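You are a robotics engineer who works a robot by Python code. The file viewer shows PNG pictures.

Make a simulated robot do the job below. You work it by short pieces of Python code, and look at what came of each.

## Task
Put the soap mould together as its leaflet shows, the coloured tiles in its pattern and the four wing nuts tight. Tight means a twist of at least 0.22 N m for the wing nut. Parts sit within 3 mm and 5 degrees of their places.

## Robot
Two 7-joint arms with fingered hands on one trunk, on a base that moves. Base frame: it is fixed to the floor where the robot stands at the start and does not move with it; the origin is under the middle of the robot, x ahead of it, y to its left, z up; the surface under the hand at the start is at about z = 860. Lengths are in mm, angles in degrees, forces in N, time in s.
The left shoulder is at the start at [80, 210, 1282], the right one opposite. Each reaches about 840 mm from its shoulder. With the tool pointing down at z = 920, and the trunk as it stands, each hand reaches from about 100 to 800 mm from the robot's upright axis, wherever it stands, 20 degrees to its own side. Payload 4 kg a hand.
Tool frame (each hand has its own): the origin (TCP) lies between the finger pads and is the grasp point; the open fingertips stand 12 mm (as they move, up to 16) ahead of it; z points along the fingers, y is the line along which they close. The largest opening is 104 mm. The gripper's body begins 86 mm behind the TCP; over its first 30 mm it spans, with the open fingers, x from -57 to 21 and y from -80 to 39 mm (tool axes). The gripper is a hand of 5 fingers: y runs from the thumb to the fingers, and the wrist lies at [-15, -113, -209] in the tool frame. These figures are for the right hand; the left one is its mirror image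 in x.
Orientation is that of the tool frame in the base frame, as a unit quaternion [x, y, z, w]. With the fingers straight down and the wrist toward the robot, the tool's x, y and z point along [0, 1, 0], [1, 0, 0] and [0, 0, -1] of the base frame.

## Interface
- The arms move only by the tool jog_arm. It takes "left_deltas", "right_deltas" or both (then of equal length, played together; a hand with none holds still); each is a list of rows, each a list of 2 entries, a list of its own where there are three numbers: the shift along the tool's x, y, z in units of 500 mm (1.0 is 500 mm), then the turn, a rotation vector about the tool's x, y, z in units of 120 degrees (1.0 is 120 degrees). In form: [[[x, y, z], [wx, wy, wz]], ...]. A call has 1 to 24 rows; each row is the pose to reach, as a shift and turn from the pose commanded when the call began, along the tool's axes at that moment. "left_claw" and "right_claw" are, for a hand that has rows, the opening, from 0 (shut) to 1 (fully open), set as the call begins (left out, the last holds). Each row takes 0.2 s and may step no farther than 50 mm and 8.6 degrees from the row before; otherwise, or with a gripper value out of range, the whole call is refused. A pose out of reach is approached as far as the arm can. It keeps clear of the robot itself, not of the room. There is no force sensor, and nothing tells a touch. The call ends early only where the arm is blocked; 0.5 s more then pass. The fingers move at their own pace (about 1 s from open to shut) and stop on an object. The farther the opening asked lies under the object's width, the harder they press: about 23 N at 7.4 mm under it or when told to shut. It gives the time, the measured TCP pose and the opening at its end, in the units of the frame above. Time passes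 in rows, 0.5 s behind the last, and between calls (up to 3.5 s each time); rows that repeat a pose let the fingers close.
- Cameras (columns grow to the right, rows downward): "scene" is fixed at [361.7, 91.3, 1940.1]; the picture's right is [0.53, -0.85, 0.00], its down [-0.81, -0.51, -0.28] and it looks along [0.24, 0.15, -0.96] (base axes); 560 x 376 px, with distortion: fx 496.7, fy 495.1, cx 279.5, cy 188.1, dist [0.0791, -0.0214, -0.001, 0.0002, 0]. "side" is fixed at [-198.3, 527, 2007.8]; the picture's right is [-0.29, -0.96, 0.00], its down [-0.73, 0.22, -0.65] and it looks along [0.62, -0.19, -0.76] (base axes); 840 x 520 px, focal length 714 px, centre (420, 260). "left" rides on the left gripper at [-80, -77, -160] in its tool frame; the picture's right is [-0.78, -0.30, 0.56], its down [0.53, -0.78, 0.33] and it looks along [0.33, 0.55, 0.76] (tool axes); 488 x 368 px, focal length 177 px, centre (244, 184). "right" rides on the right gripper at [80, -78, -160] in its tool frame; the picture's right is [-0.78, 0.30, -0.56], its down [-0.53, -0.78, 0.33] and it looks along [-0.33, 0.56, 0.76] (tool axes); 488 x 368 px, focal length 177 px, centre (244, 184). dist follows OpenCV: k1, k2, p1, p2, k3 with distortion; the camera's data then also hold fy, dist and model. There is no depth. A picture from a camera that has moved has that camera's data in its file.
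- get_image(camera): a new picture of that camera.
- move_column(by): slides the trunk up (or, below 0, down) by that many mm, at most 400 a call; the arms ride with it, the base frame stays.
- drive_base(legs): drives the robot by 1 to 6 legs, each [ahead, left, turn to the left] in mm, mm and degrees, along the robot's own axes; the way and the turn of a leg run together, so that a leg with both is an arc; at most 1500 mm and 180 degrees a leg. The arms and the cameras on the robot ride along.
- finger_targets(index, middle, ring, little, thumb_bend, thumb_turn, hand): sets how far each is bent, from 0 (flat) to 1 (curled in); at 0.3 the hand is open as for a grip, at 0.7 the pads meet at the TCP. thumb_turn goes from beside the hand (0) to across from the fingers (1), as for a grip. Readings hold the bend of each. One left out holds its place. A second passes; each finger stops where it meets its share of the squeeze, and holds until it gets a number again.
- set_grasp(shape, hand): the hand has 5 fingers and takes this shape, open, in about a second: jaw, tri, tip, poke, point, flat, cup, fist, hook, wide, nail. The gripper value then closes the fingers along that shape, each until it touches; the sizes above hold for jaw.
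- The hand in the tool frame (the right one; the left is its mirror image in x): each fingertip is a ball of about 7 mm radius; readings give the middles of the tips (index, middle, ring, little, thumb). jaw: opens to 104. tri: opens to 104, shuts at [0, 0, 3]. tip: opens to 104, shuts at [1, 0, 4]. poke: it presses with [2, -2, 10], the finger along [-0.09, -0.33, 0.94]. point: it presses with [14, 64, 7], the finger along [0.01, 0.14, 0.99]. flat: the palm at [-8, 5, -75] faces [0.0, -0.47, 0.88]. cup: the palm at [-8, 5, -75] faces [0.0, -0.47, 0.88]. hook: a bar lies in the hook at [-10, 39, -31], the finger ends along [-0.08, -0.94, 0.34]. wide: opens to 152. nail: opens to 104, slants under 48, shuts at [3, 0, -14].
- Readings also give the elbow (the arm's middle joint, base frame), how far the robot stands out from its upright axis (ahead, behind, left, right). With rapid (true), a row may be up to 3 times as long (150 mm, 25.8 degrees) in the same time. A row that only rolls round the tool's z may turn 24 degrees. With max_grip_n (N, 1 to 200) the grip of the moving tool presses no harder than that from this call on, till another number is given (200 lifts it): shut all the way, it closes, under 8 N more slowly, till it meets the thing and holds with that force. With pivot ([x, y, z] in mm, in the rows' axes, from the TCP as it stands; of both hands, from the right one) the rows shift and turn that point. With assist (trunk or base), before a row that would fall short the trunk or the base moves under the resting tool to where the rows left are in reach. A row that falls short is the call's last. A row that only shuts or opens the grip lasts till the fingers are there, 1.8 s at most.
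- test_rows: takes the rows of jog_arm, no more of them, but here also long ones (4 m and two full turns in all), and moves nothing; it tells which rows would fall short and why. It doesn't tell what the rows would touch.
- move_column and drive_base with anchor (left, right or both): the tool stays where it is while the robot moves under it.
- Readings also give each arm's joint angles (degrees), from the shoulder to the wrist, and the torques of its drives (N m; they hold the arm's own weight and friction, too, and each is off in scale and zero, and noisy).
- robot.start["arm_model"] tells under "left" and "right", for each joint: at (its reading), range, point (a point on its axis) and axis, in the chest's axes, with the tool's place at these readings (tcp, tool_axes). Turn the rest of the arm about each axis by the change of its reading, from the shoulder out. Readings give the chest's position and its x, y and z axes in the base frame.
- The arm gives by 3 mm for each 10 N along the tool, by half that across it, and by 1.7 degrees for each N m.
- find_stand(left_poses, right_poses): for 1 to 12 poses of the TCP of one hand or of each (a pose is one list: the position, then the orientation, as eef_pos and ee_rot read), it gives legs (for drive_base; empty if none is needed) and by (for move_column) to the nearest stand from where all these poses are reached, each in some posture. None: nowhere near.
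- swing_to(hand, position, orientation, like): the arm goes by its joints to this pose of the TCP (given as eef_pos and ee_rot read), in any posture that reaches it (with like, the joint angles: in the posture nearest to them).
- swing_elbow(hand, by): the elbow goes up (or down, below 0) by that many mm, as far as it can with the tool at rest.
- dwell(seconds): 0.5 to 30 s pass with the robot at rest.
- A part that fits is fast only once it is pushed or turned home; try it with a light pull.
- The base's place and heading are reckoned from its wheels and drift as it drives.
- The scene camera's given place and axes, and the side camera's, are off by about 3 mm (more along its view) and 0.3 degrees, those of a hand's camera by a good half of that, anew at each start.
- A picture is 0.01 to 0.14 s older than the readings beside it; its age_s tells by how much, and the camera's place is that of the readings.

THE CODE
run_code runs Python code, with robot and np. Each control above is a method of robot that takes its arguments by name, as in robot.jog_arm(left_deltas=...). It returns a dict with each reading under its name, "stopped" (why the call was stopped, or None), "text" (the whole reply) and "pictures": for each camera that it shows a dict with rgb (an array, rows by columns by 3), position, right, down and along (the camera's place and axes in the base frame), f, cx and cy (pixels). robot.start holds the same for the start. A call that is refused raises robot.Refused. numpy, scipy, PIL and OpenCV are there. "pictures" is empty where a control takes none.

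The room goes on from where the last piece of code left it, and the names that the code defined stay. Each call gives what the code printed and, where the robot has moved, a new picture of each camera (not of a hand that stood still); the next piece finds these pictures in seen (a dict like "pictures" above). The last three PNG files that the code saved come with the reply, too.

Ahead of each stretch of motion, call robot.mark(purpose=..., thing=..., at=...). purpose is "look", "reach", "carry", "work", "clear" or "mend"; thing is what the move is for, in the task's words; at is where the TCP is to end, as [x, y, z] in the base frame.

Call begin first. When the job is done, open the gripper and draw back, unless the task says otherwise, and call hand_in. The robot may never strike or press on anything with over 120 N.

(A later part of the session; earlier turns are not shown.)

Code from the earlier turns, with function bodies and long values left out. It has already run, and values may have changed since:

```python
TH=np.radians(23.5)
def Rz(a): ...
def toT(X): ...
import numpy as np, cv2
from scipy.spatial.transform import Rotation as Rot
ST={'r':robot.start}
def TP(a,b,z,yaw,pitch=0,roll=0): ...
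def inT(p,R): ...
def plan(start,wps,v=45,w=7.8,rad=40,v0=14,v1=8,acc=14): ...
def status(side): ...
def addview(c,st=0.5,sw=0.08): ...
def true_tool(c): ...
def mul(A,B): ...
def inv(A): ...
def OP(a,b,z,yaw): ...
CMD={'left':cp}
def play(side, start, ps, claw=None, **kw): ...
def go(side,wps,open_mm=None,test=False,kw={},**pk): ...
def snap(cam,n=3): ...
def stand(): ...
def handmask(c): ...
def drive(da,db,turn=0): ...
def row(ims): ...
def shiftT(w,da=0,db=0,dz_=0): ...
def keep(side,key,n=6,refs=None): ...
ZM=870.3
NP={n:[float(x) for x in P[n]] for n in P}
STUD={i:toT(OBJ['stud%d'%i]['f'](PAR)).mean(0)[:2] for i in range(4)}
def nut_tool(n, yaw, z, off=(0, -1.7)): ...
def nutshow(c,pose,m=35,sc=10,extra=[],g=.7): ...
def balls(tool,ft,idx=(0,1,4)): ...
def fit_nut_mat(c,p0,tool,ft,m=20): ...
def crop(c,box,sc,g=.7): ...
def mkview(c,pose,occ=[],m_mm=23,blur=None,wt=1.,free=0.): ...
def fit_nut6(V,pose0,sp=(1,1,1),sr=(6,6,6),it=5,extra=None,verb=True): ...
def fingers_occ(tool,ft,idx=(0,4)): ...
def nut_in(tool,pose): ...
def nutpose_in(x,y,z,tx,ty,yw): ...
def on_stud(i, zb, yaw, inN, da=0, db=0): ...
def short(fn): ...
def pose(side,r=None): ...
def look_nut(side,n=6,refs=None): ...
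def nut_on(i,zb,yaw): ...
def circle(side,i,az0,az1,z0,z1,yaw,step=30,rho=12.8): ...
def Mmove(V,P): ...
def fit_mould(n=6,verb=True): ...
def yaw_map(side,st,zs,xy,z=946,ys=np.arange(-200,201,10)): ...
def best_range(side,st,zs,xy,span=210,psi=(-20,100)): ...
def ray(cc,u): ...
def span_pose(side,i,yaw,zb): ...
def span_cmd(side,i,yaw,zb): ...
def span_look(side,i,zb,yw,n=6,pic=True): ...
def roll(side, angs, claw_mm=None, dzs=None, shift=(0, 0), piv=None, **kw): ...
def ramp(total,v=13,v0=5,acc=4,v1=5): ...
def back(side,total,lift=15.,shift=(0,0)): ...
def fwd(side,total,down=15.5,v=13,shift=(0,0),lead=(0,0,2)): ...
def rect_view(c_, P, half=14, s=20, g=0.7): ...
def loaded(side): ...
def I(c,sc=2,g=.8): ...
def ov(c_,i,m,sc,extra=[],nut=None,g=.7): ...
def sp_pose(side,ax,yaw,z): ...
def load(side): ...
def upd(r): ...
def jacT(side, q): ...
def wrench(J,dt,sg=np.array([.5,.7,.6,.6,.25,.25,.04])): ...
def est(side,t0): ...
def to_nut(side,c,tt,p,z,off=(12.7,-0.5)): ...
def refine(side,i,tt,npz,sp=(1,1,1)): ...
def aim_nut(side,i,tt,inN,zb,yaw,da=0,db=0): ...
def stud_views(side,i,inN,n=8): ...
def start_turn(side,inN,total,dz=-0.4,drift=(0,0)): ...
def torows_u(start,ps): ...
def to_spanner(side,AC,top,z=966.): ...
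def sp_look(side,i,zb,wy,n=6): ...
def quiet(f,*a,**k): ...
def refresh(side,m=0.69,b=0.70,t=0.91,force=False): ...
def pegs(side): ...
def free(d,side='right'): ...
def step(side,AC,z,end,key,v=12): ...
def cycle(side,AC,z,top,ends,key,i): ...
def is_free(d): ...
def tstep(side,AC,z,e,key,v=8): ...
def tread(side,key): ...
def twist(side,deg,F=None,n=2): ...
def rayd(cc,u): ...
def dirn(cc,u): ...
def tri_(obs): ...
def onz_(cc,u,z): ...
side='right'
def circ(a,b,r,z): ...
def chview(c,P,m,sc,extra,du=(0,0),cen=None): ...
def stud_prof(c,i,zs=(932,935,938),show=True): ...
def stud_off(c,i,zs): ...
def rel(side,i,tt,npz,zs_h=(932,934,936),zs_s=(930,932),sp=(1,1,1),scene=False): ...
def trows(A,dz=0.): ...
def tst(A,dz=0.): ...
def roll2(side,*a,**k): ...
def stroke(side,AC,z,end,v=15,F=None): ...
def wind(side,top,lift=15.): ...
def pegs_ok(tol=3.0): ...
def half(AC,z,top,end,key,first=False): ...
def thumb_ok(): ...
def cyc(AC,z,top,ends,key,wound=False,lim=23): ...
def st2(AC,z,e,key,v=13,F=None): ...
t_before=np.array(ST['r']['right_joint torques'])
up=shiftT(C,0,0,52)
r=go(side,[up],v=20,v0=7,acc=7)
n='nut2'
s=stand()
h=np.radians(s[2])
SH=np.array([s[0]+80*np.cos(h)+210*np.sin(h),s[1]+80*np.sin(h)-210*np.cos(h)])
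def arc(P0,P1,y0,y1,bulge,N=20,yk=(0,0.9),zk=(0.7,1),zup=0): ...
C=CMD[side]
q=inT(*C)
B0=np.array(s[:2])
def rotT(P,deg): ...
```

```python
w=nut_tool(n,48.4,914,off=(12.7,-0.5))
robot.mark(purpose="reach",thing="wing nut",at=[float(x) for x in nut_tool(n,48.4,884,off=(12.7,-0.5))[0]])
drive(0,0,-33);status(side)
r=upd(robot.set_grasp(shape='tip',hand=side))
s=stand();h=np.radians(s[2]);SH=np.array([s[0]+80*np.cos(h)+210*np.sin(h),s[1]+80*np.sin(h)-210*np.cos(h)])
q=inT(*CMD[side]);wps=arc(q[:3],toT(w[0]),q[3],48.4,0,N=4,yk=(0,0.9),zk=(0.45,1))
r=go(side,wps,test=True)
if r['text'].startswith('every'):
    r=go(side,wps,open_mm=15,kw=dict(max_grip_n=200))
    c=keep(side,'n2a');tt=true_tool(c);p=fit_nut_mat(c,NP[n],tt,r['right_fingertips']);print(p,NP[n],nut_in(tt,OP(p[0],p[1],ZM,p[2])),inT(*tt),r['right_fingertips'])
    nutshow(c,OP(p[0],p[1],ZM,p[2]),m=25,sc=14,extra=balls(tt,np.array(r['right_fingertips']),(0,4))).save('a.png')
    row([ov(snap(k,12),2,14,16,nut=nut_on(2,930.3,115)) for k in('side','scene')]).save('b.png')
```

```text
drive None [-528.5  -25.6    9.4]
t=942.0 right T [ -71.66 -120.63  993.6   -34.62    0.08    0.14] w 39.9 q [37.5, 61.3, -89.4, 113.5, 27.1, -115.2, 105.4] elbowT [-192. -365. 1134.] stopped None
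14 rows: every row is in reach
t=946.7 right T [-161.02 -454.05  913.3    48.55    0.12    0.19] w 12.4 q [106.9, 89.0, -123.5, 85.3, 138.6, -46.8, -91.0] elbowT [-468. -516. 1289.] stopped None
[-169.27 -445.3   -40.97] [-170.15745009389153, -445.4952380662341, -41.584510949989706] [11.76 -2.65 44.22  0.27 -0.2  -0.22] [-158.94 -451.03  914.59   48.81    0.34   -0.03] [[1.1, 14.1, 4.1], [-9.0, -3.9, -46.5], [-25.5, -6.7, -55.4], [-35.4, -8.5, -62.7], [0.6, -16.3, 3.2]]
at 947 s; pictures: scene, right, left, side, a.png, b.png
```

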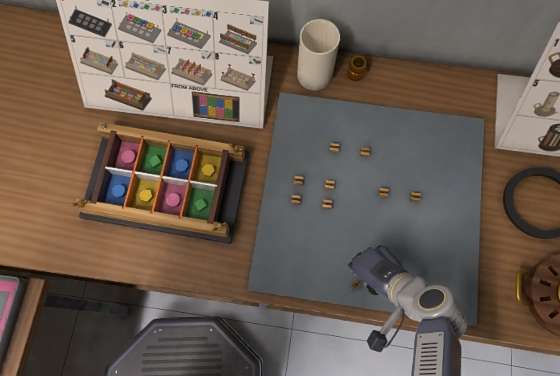

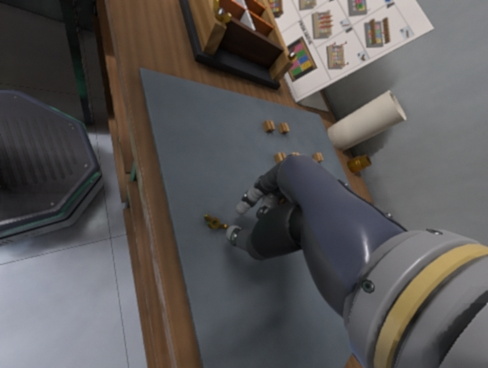

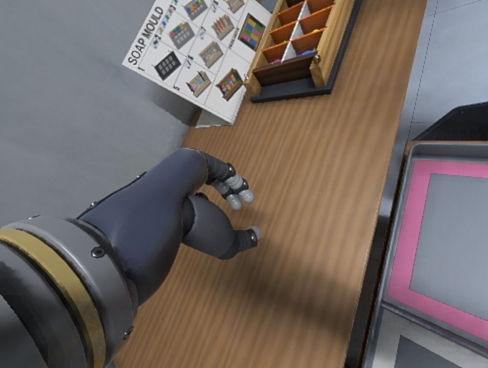

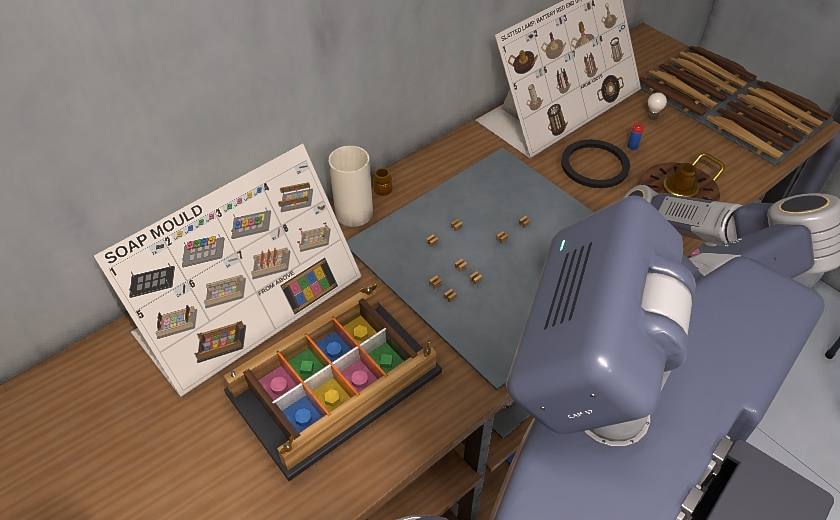

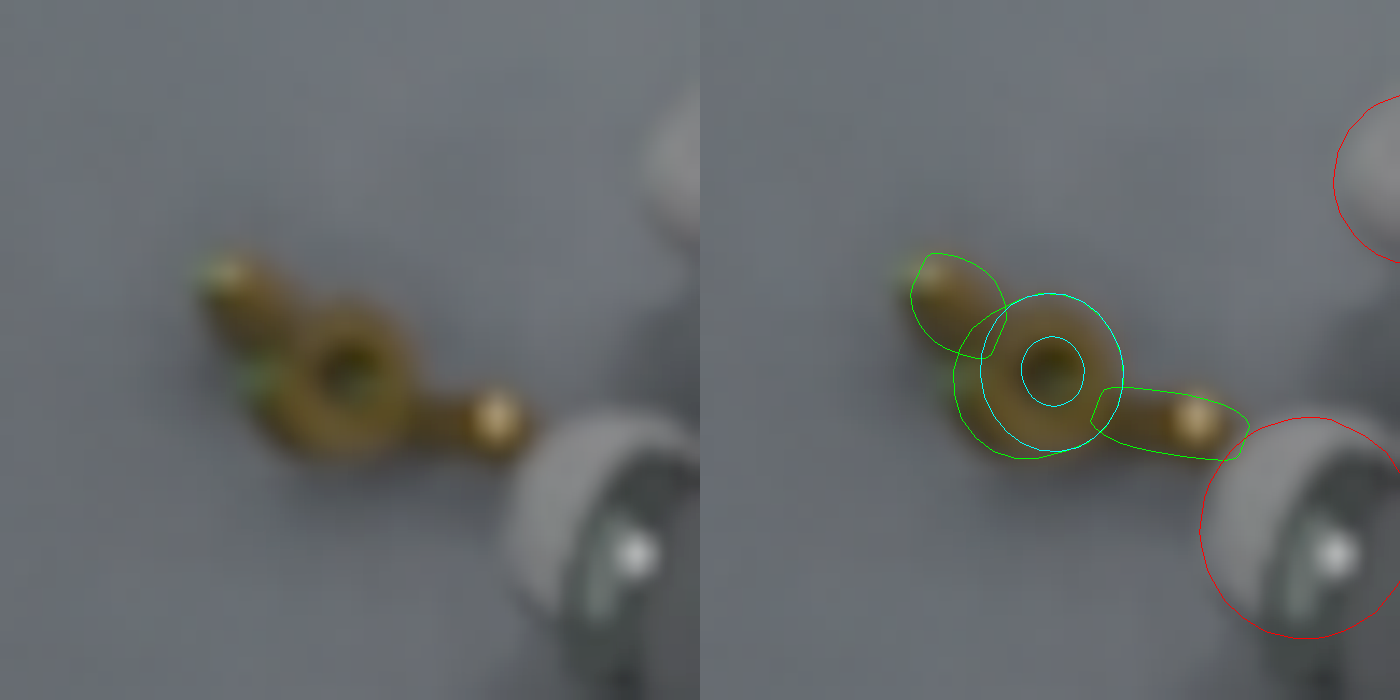

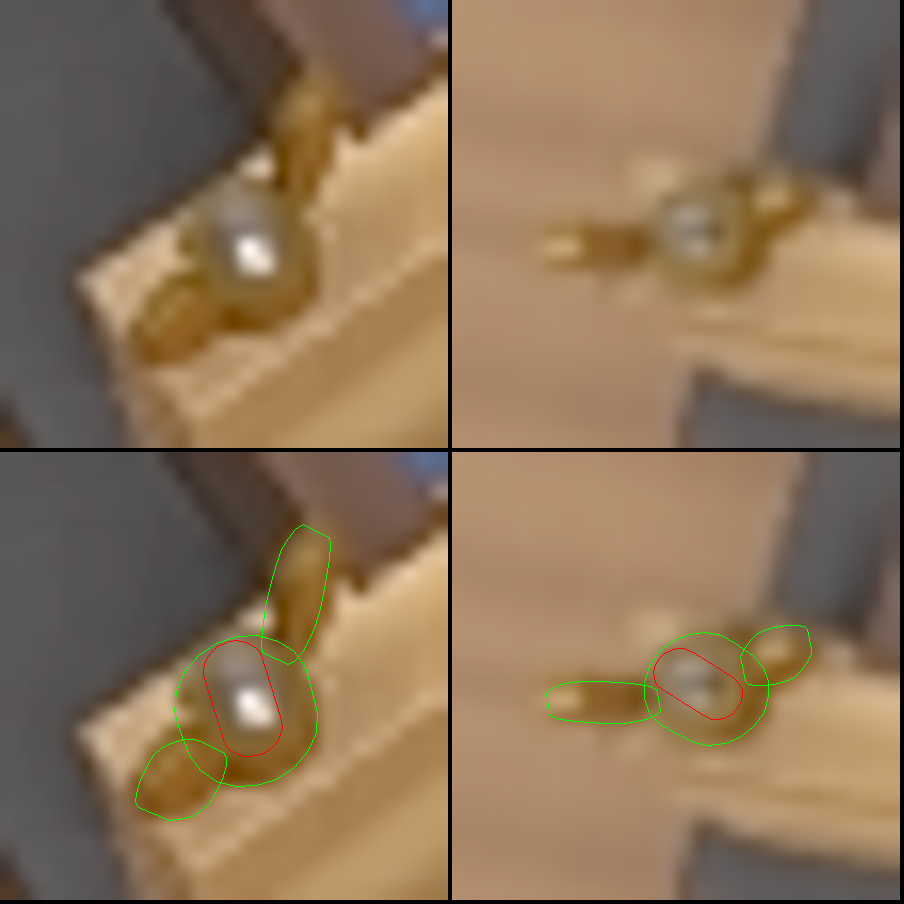

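```python
S0,D0=fit_mould(n=12);print(STUD)
for k in (S0,D0): print(k['name'],stud_off(k,0,(931,933,935,937)))
w=to_nut(side,c,tt,p,883.6);print(inT(*w))
r=go(side,[w],test=True,v=14,v0=8,v1=4)
if r['text'].startswith('every'):
    r=go(side,[w],v=14,v0=8,v1=4)
    c=keep(side,'n2b');tt=true_tool(c);p=fit_nut_mat(c,p,tt,r['right_fingertips']);inn=nut_in(tt,OP(p[0],p[1],ZM,p[2]));print(p,inn,inT(*tt),r['right_fingertips'])
    nutshow(c,OP(p[0],p[1],ZM,p[2]),m=25,sc=14,extra=balls(tt,np.array(r['right_fingertips']),(0,4))).save('a.png')
```

```text
mould [-3.33 -2.32 -1.39] change [ 0.09 -0.16 -0.  ]
{0: array([ 80.75, 139.18]), 1: array([  73.12, -153.06]), 2: array([-94.83, 143.77]), 3: array([-102.46, -148.47])}
scene (np.float64(-0.27212586262002647), np.float64(7.1430610973170365), array([-0.77,  0.64]), (62, 25, 75))
side (np.float64(0.13624661213152112), np.float64(5.892712692768944), array([0.25, 0.97]), (92, 11, 84))
[-161.02 -455.75  883.6    48.62    0.      0.  ]
4 rows: every row is in reach
t=947.9 right T [-160.03 -455.03  882.9    48.55    0.12    0.19] w 12.4 q [106.2, 84.2, -124.5, 81.5, 136.4, -46.2, -92.9] elbowT [-469. -516. 1264.] stopped None
[-168.86 -445.38  -41.31] [12.93 -0.14 14.73  0.31 -0.15  0.1 ] [-159.13 -453.77  885.1    48.79    0.34   -0.09] [[1.1, 14.1, 4.1], [-9.0, -3.9, -46.5], [-25.5, -6.7, -55.4], [-35.4, -8.5, -62.7], [0.6, -16.3, 3.2]]
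at 948 s; pictures: scene, right, side, a.png
```

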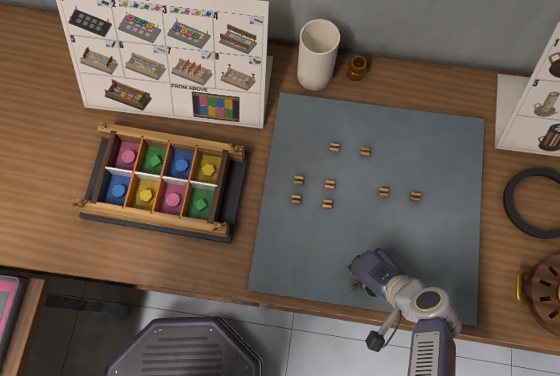

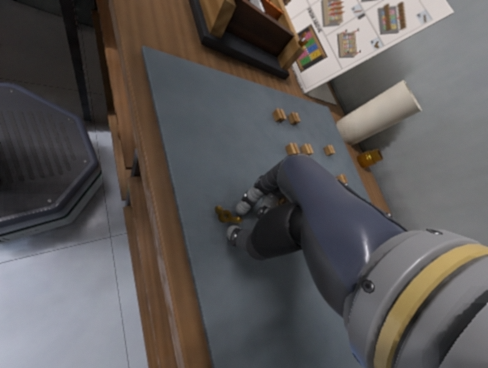

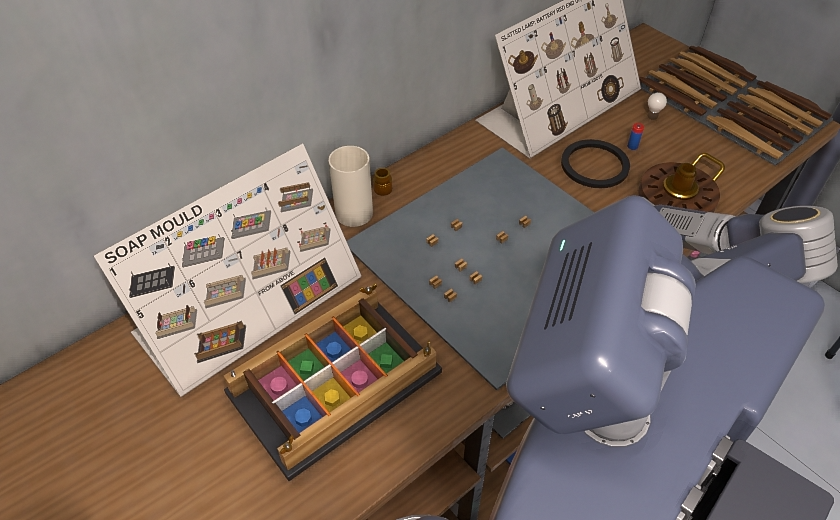

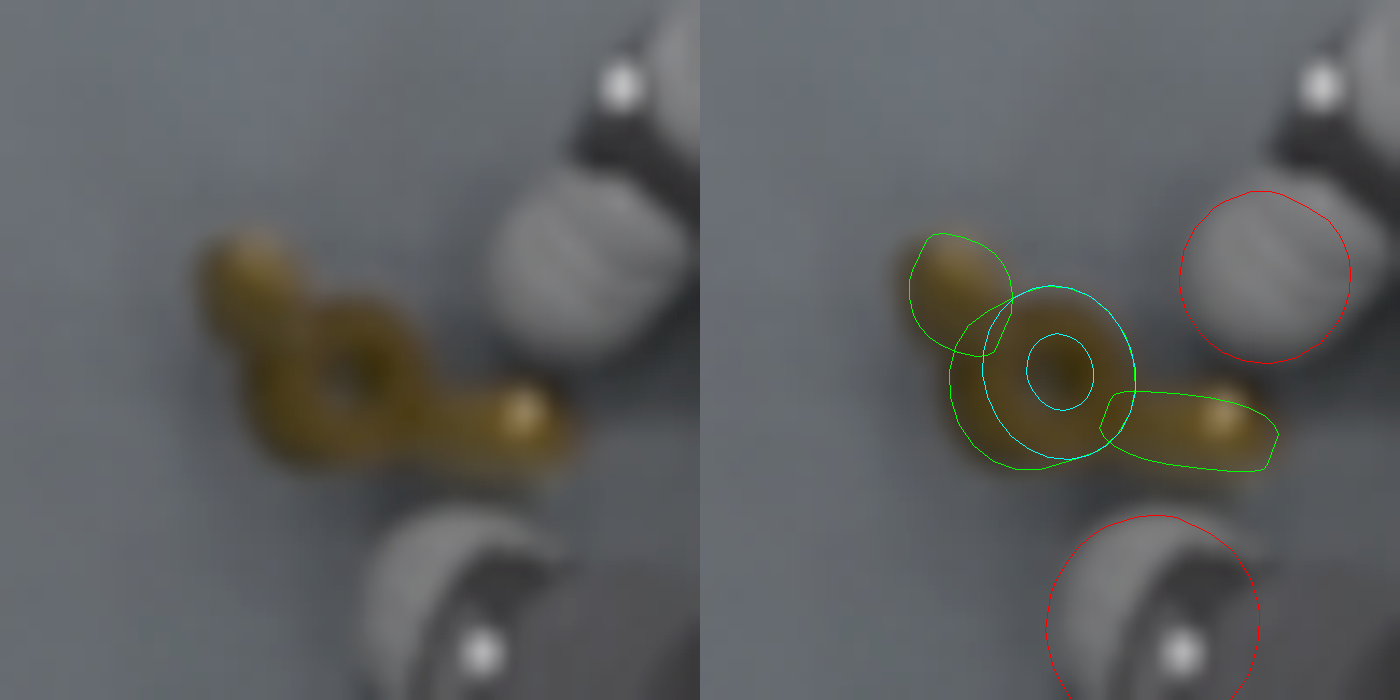

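```python
C=CMD[side];w=(C[0]+C[1]@np.array([0.3,0.4,0.7]),C[1])
r=play(side,C,[w,w,w],0.0,max_grip_n=7.5);status(side);print(r['right_fingertips'],r['right_bend'])
c=keep(side,'n2g');tt=true_tool(c);p2=fit_nut_mat(c,p,tt,r['right_fingertips']);print(p2,nut_in(tt,OP(p2[0],p2[1],ZM,p2[2])))
nutshow(c,OP(p2[0],p2[1],ZM,p2[2]),m=25,sc=14,extra=balls(tt,np.array(r['right_fingertips']),(0,4))).save('a.png')
```

```text
t=949.2 right T [-160.17 -455.62  883.1    48.55    0.12    0.19] w 1.5 q [106.3, 84.2, -124.6, 81.6, 136.3, -46.1, -92.9] elbowT [-466. -517. 1263.] stopped None
[[1.5, 7.0, 3.7], [-9.8, -3.7, -52.0], [-24.9, -7.3, -60.0], [-35.3, -5.7, -66.3], [0.2, -7.1, 2.3]] [0.7, 0.96, 0.98, 0.99, 0.71, 1.0]
[-167.71 -444.85  -35.28] [11.78  0.97 14.32  0.27 -0.13 -5.94]
at 949 s; pictures: scene, right, side, a.png
```

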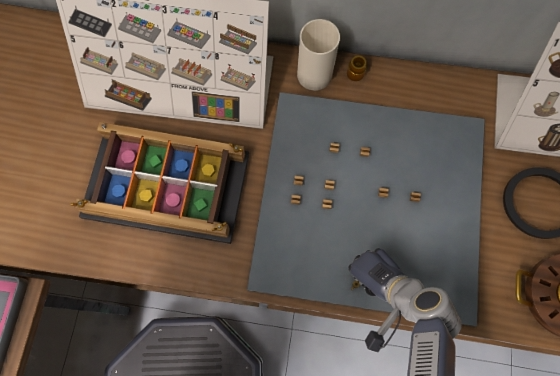

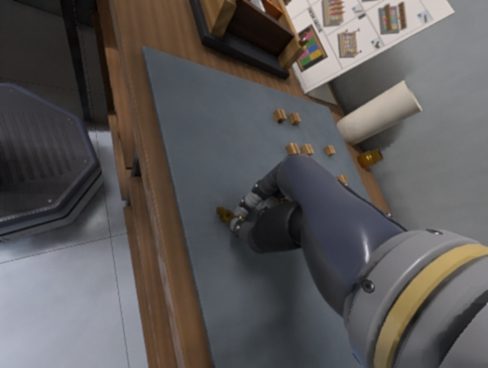

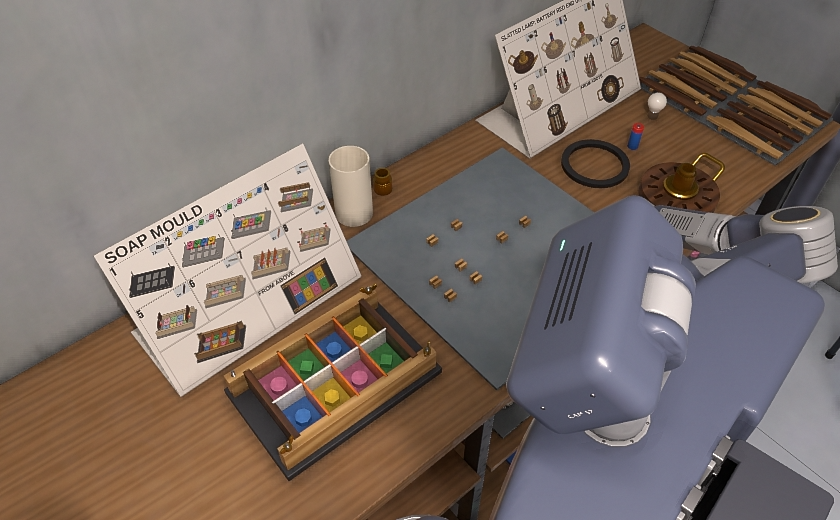

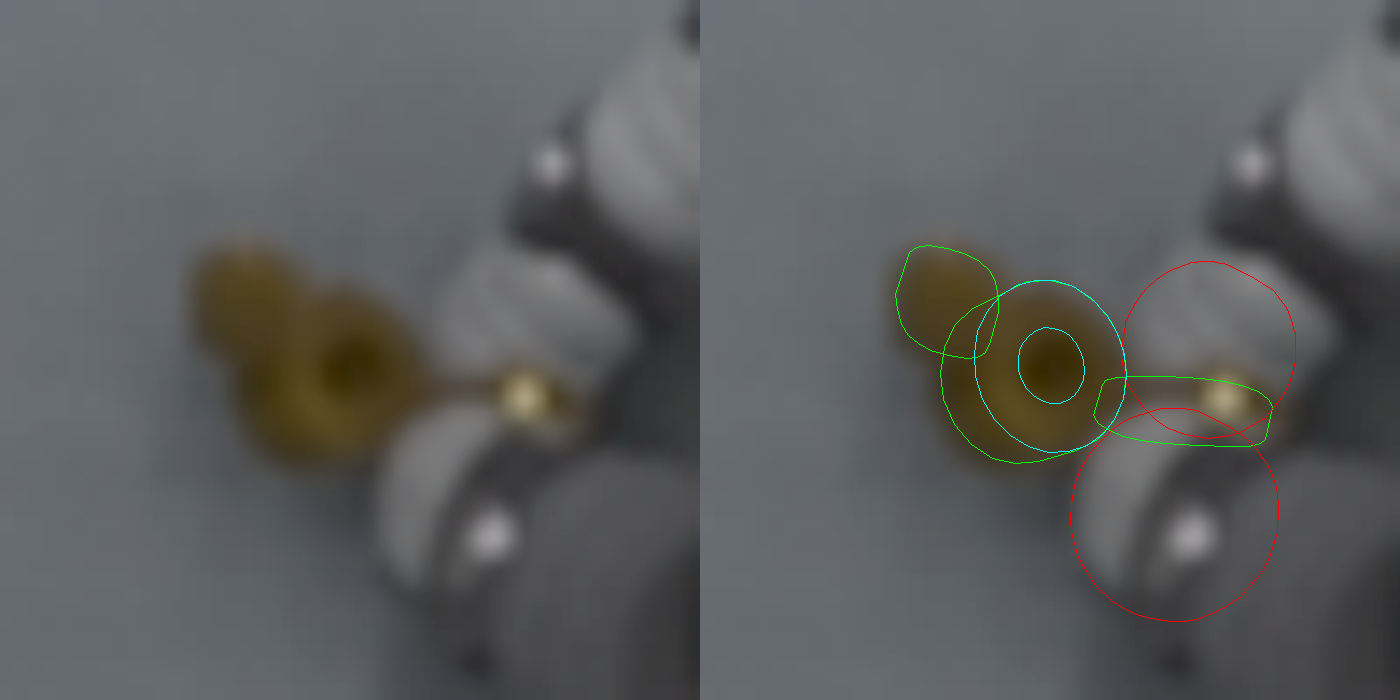

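```python
C=CMD[side];wps=[shiftT(C,0,0,30),shiftT(C,35,45,1000-inT(*C)[2])]
robot.mark(purpose="carry",thing="wing nut",at=[float(x) for x in on_stud(0,956,75,nutpose_in(13,0,14,0,-4,-6))[0]])
r=go(side,wps,test=True,v=30,v0=5,acc=7,rad=20)
if r['text'].startswith('every'):
    r=go(side,wps,v=30,v0=5,acc=7,rad=20);print(r['right_fingertips'])
    c=snap(side,6);handmask(c);addview(c,1.5,0.15);tt=true_tool(c);inN=nutpose_in(13.3,-0.3,14,0,-4,-6);npz=mul(tt,inN)
    P_=fit_nut6([mkview(c,npz,fingers_occ(tt,r['right_fingertips']))],npz,sp=(1,1,0.7));print(nut_in(tt,P_))
    nutshow(c,P_,m=22,sc=15).save('a.png')
```

```text
8 rows: every row is in reach
t=951.3 right T [-125.1  -409.8   998.2    48.55    0.12    0.19] w 0.6 q [103.2, 102.0, -117.5, 95.9, 142.7, -45.2, -78.0] elbowT [-452. -512. 1352.] stopped None
[[1.5, 7.0, 3.7], [-9.3, -1.9, -58.8], [-25.1, -4.0, -65.9], [-36.9, -5.3, -71.5], [0.0, -7.0, 2.8]]
dx [-0.35  0.5   0.9  -0.37 -1.69 -0.61] sd [0.45 0.42 0.89 1.17 0.79 0.95] rms 0.48
[12.9  -0.7  13.07  1.72 -3.8  -5.26]
at 951 s; pictures: scene, right, side, a.png
```

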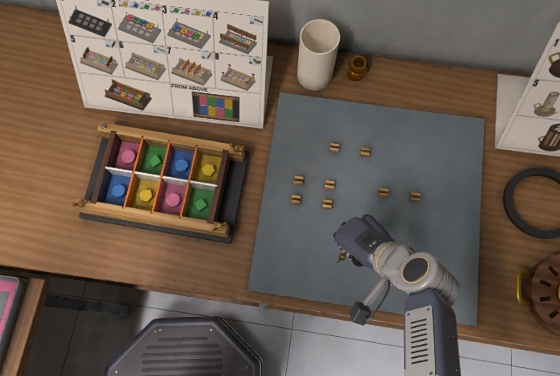

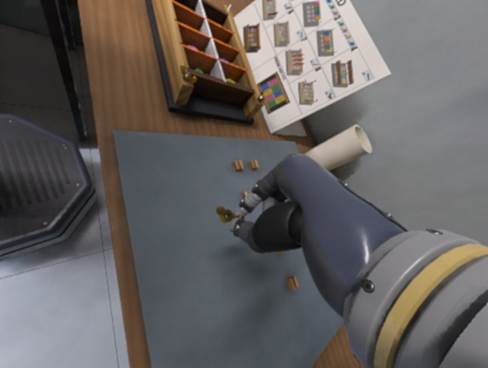

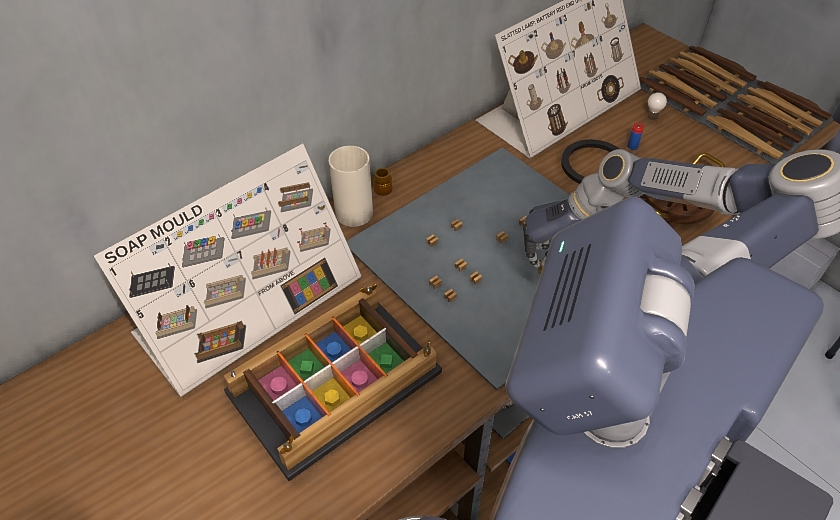

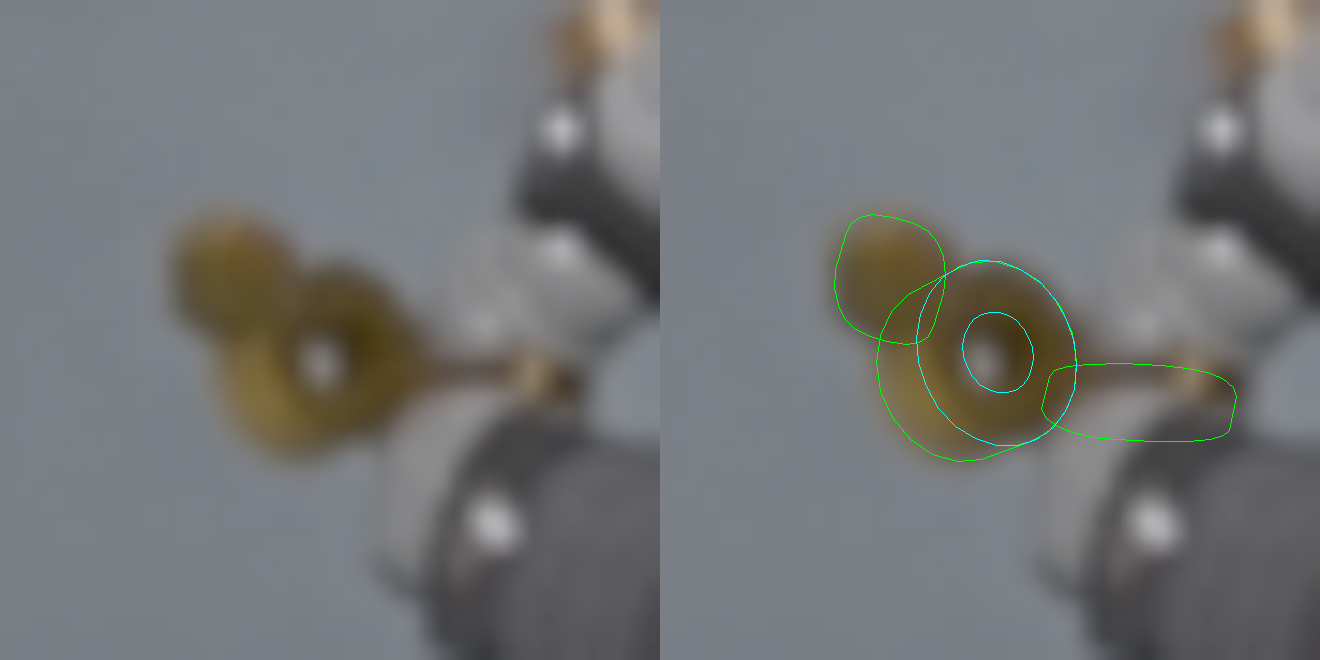

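```python
inN=mul(inv(tt),P_);i=0;yaw=80
drive(0,0,33);status(side)
c,tt=look_nut(side)
w=aim_nut(side,i,tt,inN,955,yaw);print(inT(*w))
wps=[shiftT(w,0,0,24),w]
r=go(side,wps,test=True,v=40,rad=18)
C=CMD[side];base_=plan(C,wps,v=48,v0=48,v1=48,acc=48,rad=10)[::2]+[w]
for ys in (list(range(70,-81,-10)),list(range(90,201,10))):
    ps=base_+[sp_pose(side,STUD[0],y,946) for y in ys];print(len(base_),ys[0],robot.test_rows(right_deltas=torows_u(C,ps))['text'].split('\nright fingertips')[0][:300])
```

```text
drive None [-530.7  -22.9   42.5]
t=954.0 right T [  18.68 -124.03  999.     81.56    0.03    0.11] w 0.6 q [105.5, 97.0, -111.6, 95.9, 133.4, -49.3, -71.8] elbowT [-212. -402. 1325.] stopped None
true [  16.58 -124.96 1000.1    81.7    -0.05    0.3 ] cmd [  18.74 -125.61  998.55   81.51    0.      0.14]
[ 95.19 136.16 966.92  79.81   2.41   3.27]
10 rows: every row is in reach
5 70 every row is in reach
5 90 right hand would fall short: row 15, 16, 17 (row 15: joint 4 at its end (1 is at the shoulder); short by 2.0 mm and 5.0 degrees; no clear posture reaches the last pose from here; it does with the base 100.0 mm ahead and 0.0 to the left; it does with the tool turned by [10.0, -11.0, 0.0] degrees abou
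at 954 s; pictures: scene, right, left, side
```

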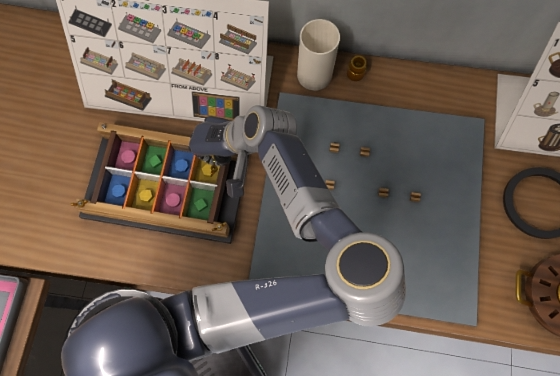

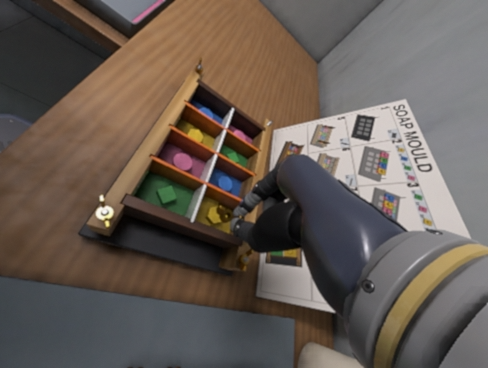

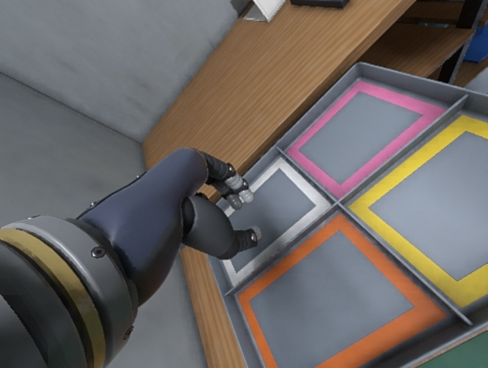

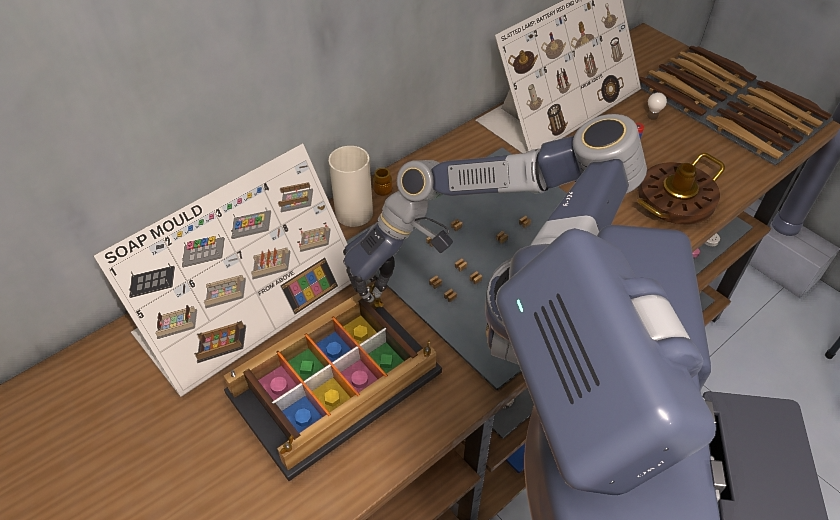

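```python
robot.mark(purpose="carry",thing="wing nut",at=[float(x) for x in w[0]])
r=go(side,wps,v=40,rad=18)
c,tt,npz=stud_views(side,i,inN,n=14)
P_,e=rel(side,i,tt,npz)
crop(c,(200,196,244,236),18,.8).save('c.png')
```

```text
t=956.4 right T [ 95.51 136.43 967.    79.77   2.38   3.11] w 0.0 q [58.6, 93.6, -117.9, 76.9, 129.3, -28.0, -44.1] elbowT [ -48. -228. 1307.] stopped None
true [ 94.43 137.   967.46  79.82   2.16   3.29] cmd [ 95.19 136.16 966.92  79.81   2.41   3.27]
nut [  1.36   0.18 954.03] [2.1, 7.2, 4.7] [0.7, -6.3, 1.9]
dx [ 0.03 -0.62 -1.24  5.42 -0.24  2.76  0.63 -0.38] sd [0.72 0.66 1.34 1.79 1.15 1.42] rms 0.49
nut-model [  1.38   0.8  952.79] in hand [13.02 -0.17 14.35  1.32 -9.22 -7.98] tilt T [0.8 5.5]
   right stud off 0.08 width 6.7 [-0.64  0.77] (47, 3, 77) nut at this height [1.38 0.8 ]
   side stud off 0.3 width 6.1 [0.25 0.97] (84, 11, 75) nut at this height [ 1.34 -0.41]
nut - real stud [ 0.06 -0.4 ] perp [-0.35 -0.37]
at 956 s; pictures: scene, right, side, a.png, b.png, c.png
```

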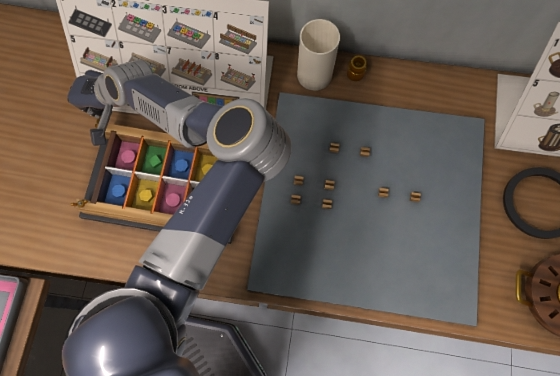

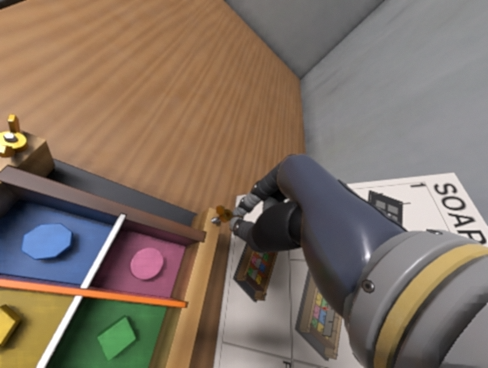

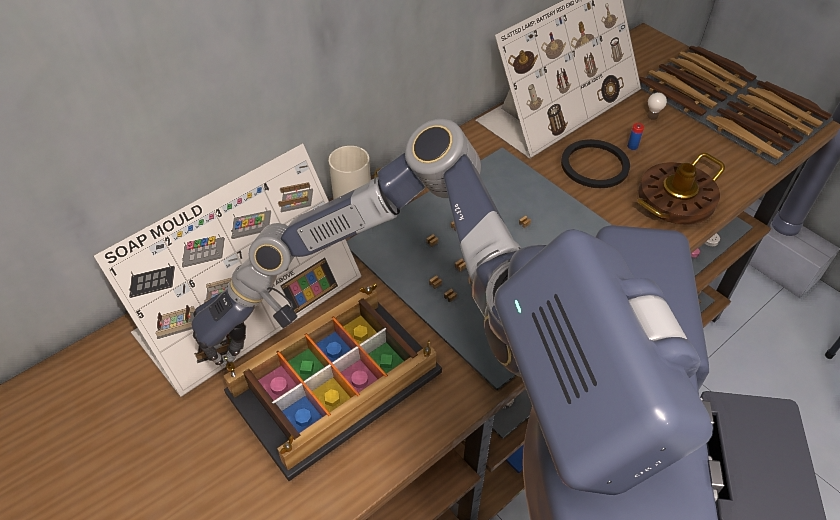

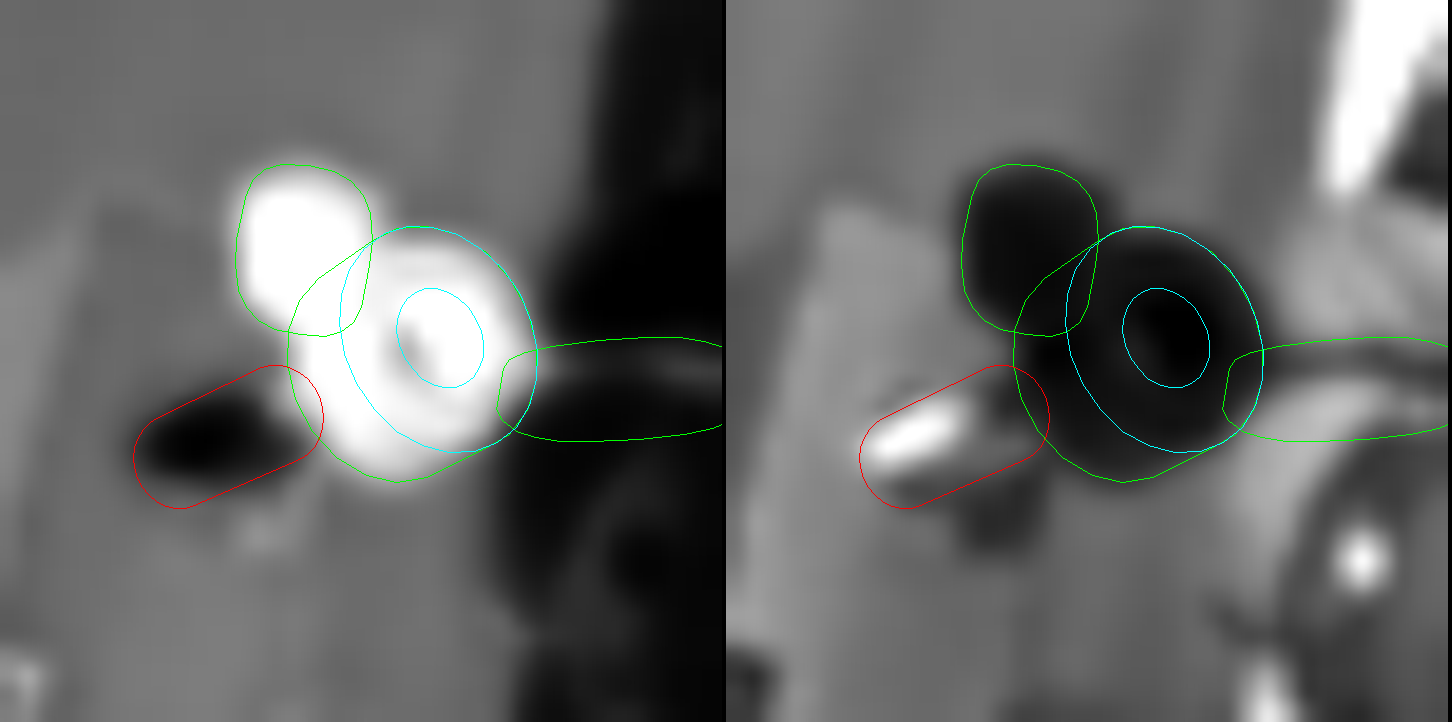

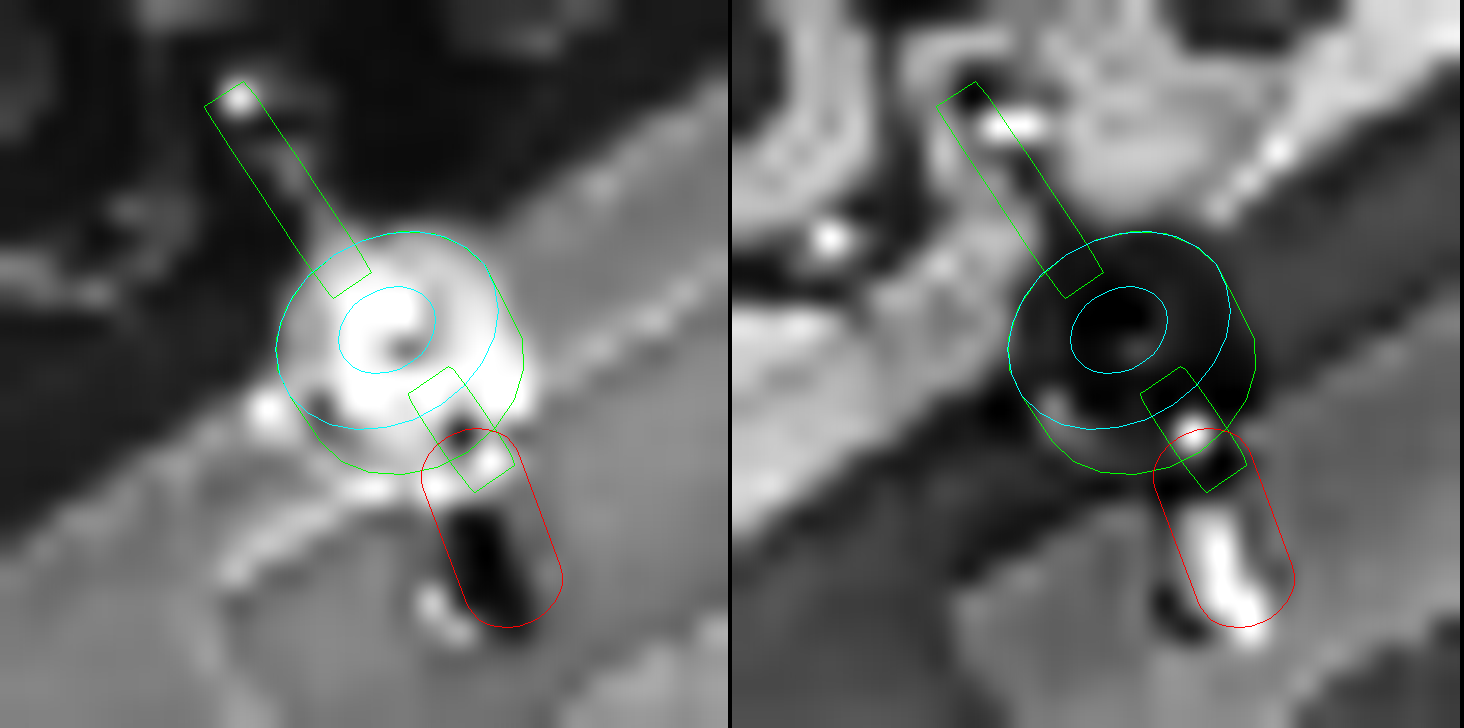

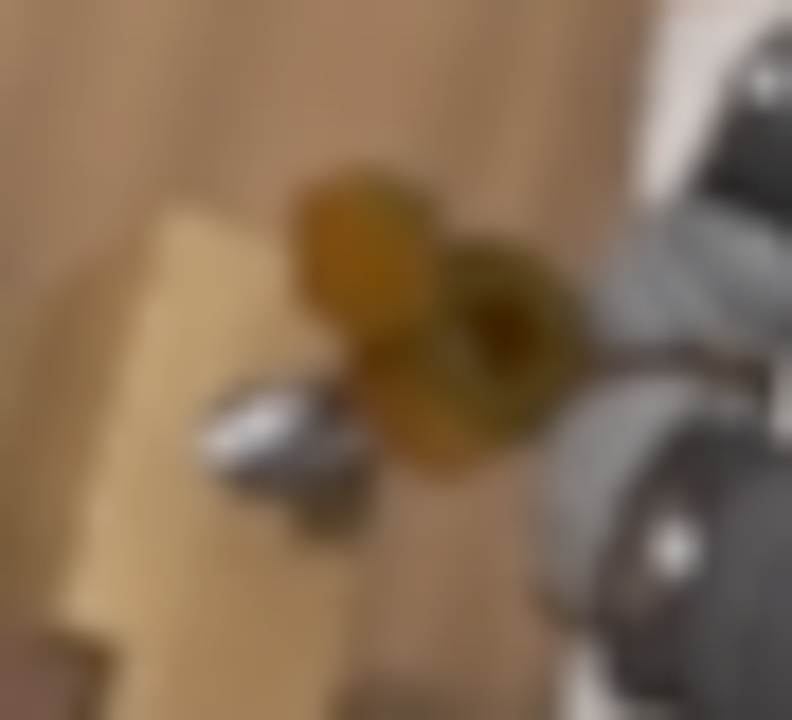

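```python
inN=(mul(inv(tt),P_)[0],nutpose_in(0,0,0,1.4,-8.7,-7.5)[1])
C=CMD[side];cur=mul(tt,inN);Rn=OP(0,0,0,np.degrees(np.arctan2(cur[1][1,0],cur[1][0,0]))-np.degrees(TH))[1];dR=Rn@cur[1].T;print(np.degrees(Rot.from_matrix(dR).as_rotvec()).round(1))
piv=mul(C,inN)[0];w=(piv+dR@(C[0]-piv)+Rz(TH)@np.array([0.05,0.3,-1.5]),dR@C[1]);print(inT(*w))
r=go(side,[w],v=6,v0=4,v1=3,w=3)
c,tt,npz=stud_views(side,i,inN,n=14)
P_,e=rel(side,i,tt,npz)
```

```text
[ 4.9  1.3 -0. ]
[ 95.04 135.17 965.26  79.77   3.18   8.26]
t=957.3 right T [ 95.89 136.81 965.3   79.63   3.08   8.13] w 0.0 q [63.0, 89.0, -114.3, 78.0, 129.4, -26.6, -49.5] elbowT [ -53. -250. 1279.] stopped None
true [ 94.01 135.47 966.78  79.66   3.03   8.29] cmd [ 95.04 135.17 965.26  79.77   3.18   8.26]
nut [  1.2    0.58 952.24] [2.1, 7.2, 4.7] [0.7, -6.3, 1.9]
dx [-0.12 -0.17 -0.25  0.24  0.09  0.73  1.   -0.46] sd [0.67 0.68 1.18 1.8  1.1  1.45] rms 0.49
nut-model [  1.32   0.74 952.  ] in hand [12.93 -0.02 14.62  1.29 -8.93 -8.05] tilt T [-0.2  0.2]
   right stud off 0.43 width 6.7 [-0.69  0.72] (41, 0, 76) nut at this height [1.32 0.74]
   side stud off 0.34 width 6.2 [0.25 0.97] (84, 11, 74) nut at this height [ 1.01 -1.04]
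nut - real stud [-0.01 -1.14] perp [-0.81 -1.1 ]
at 957 s; pictures: scene, right, side, a.png, b.png
```

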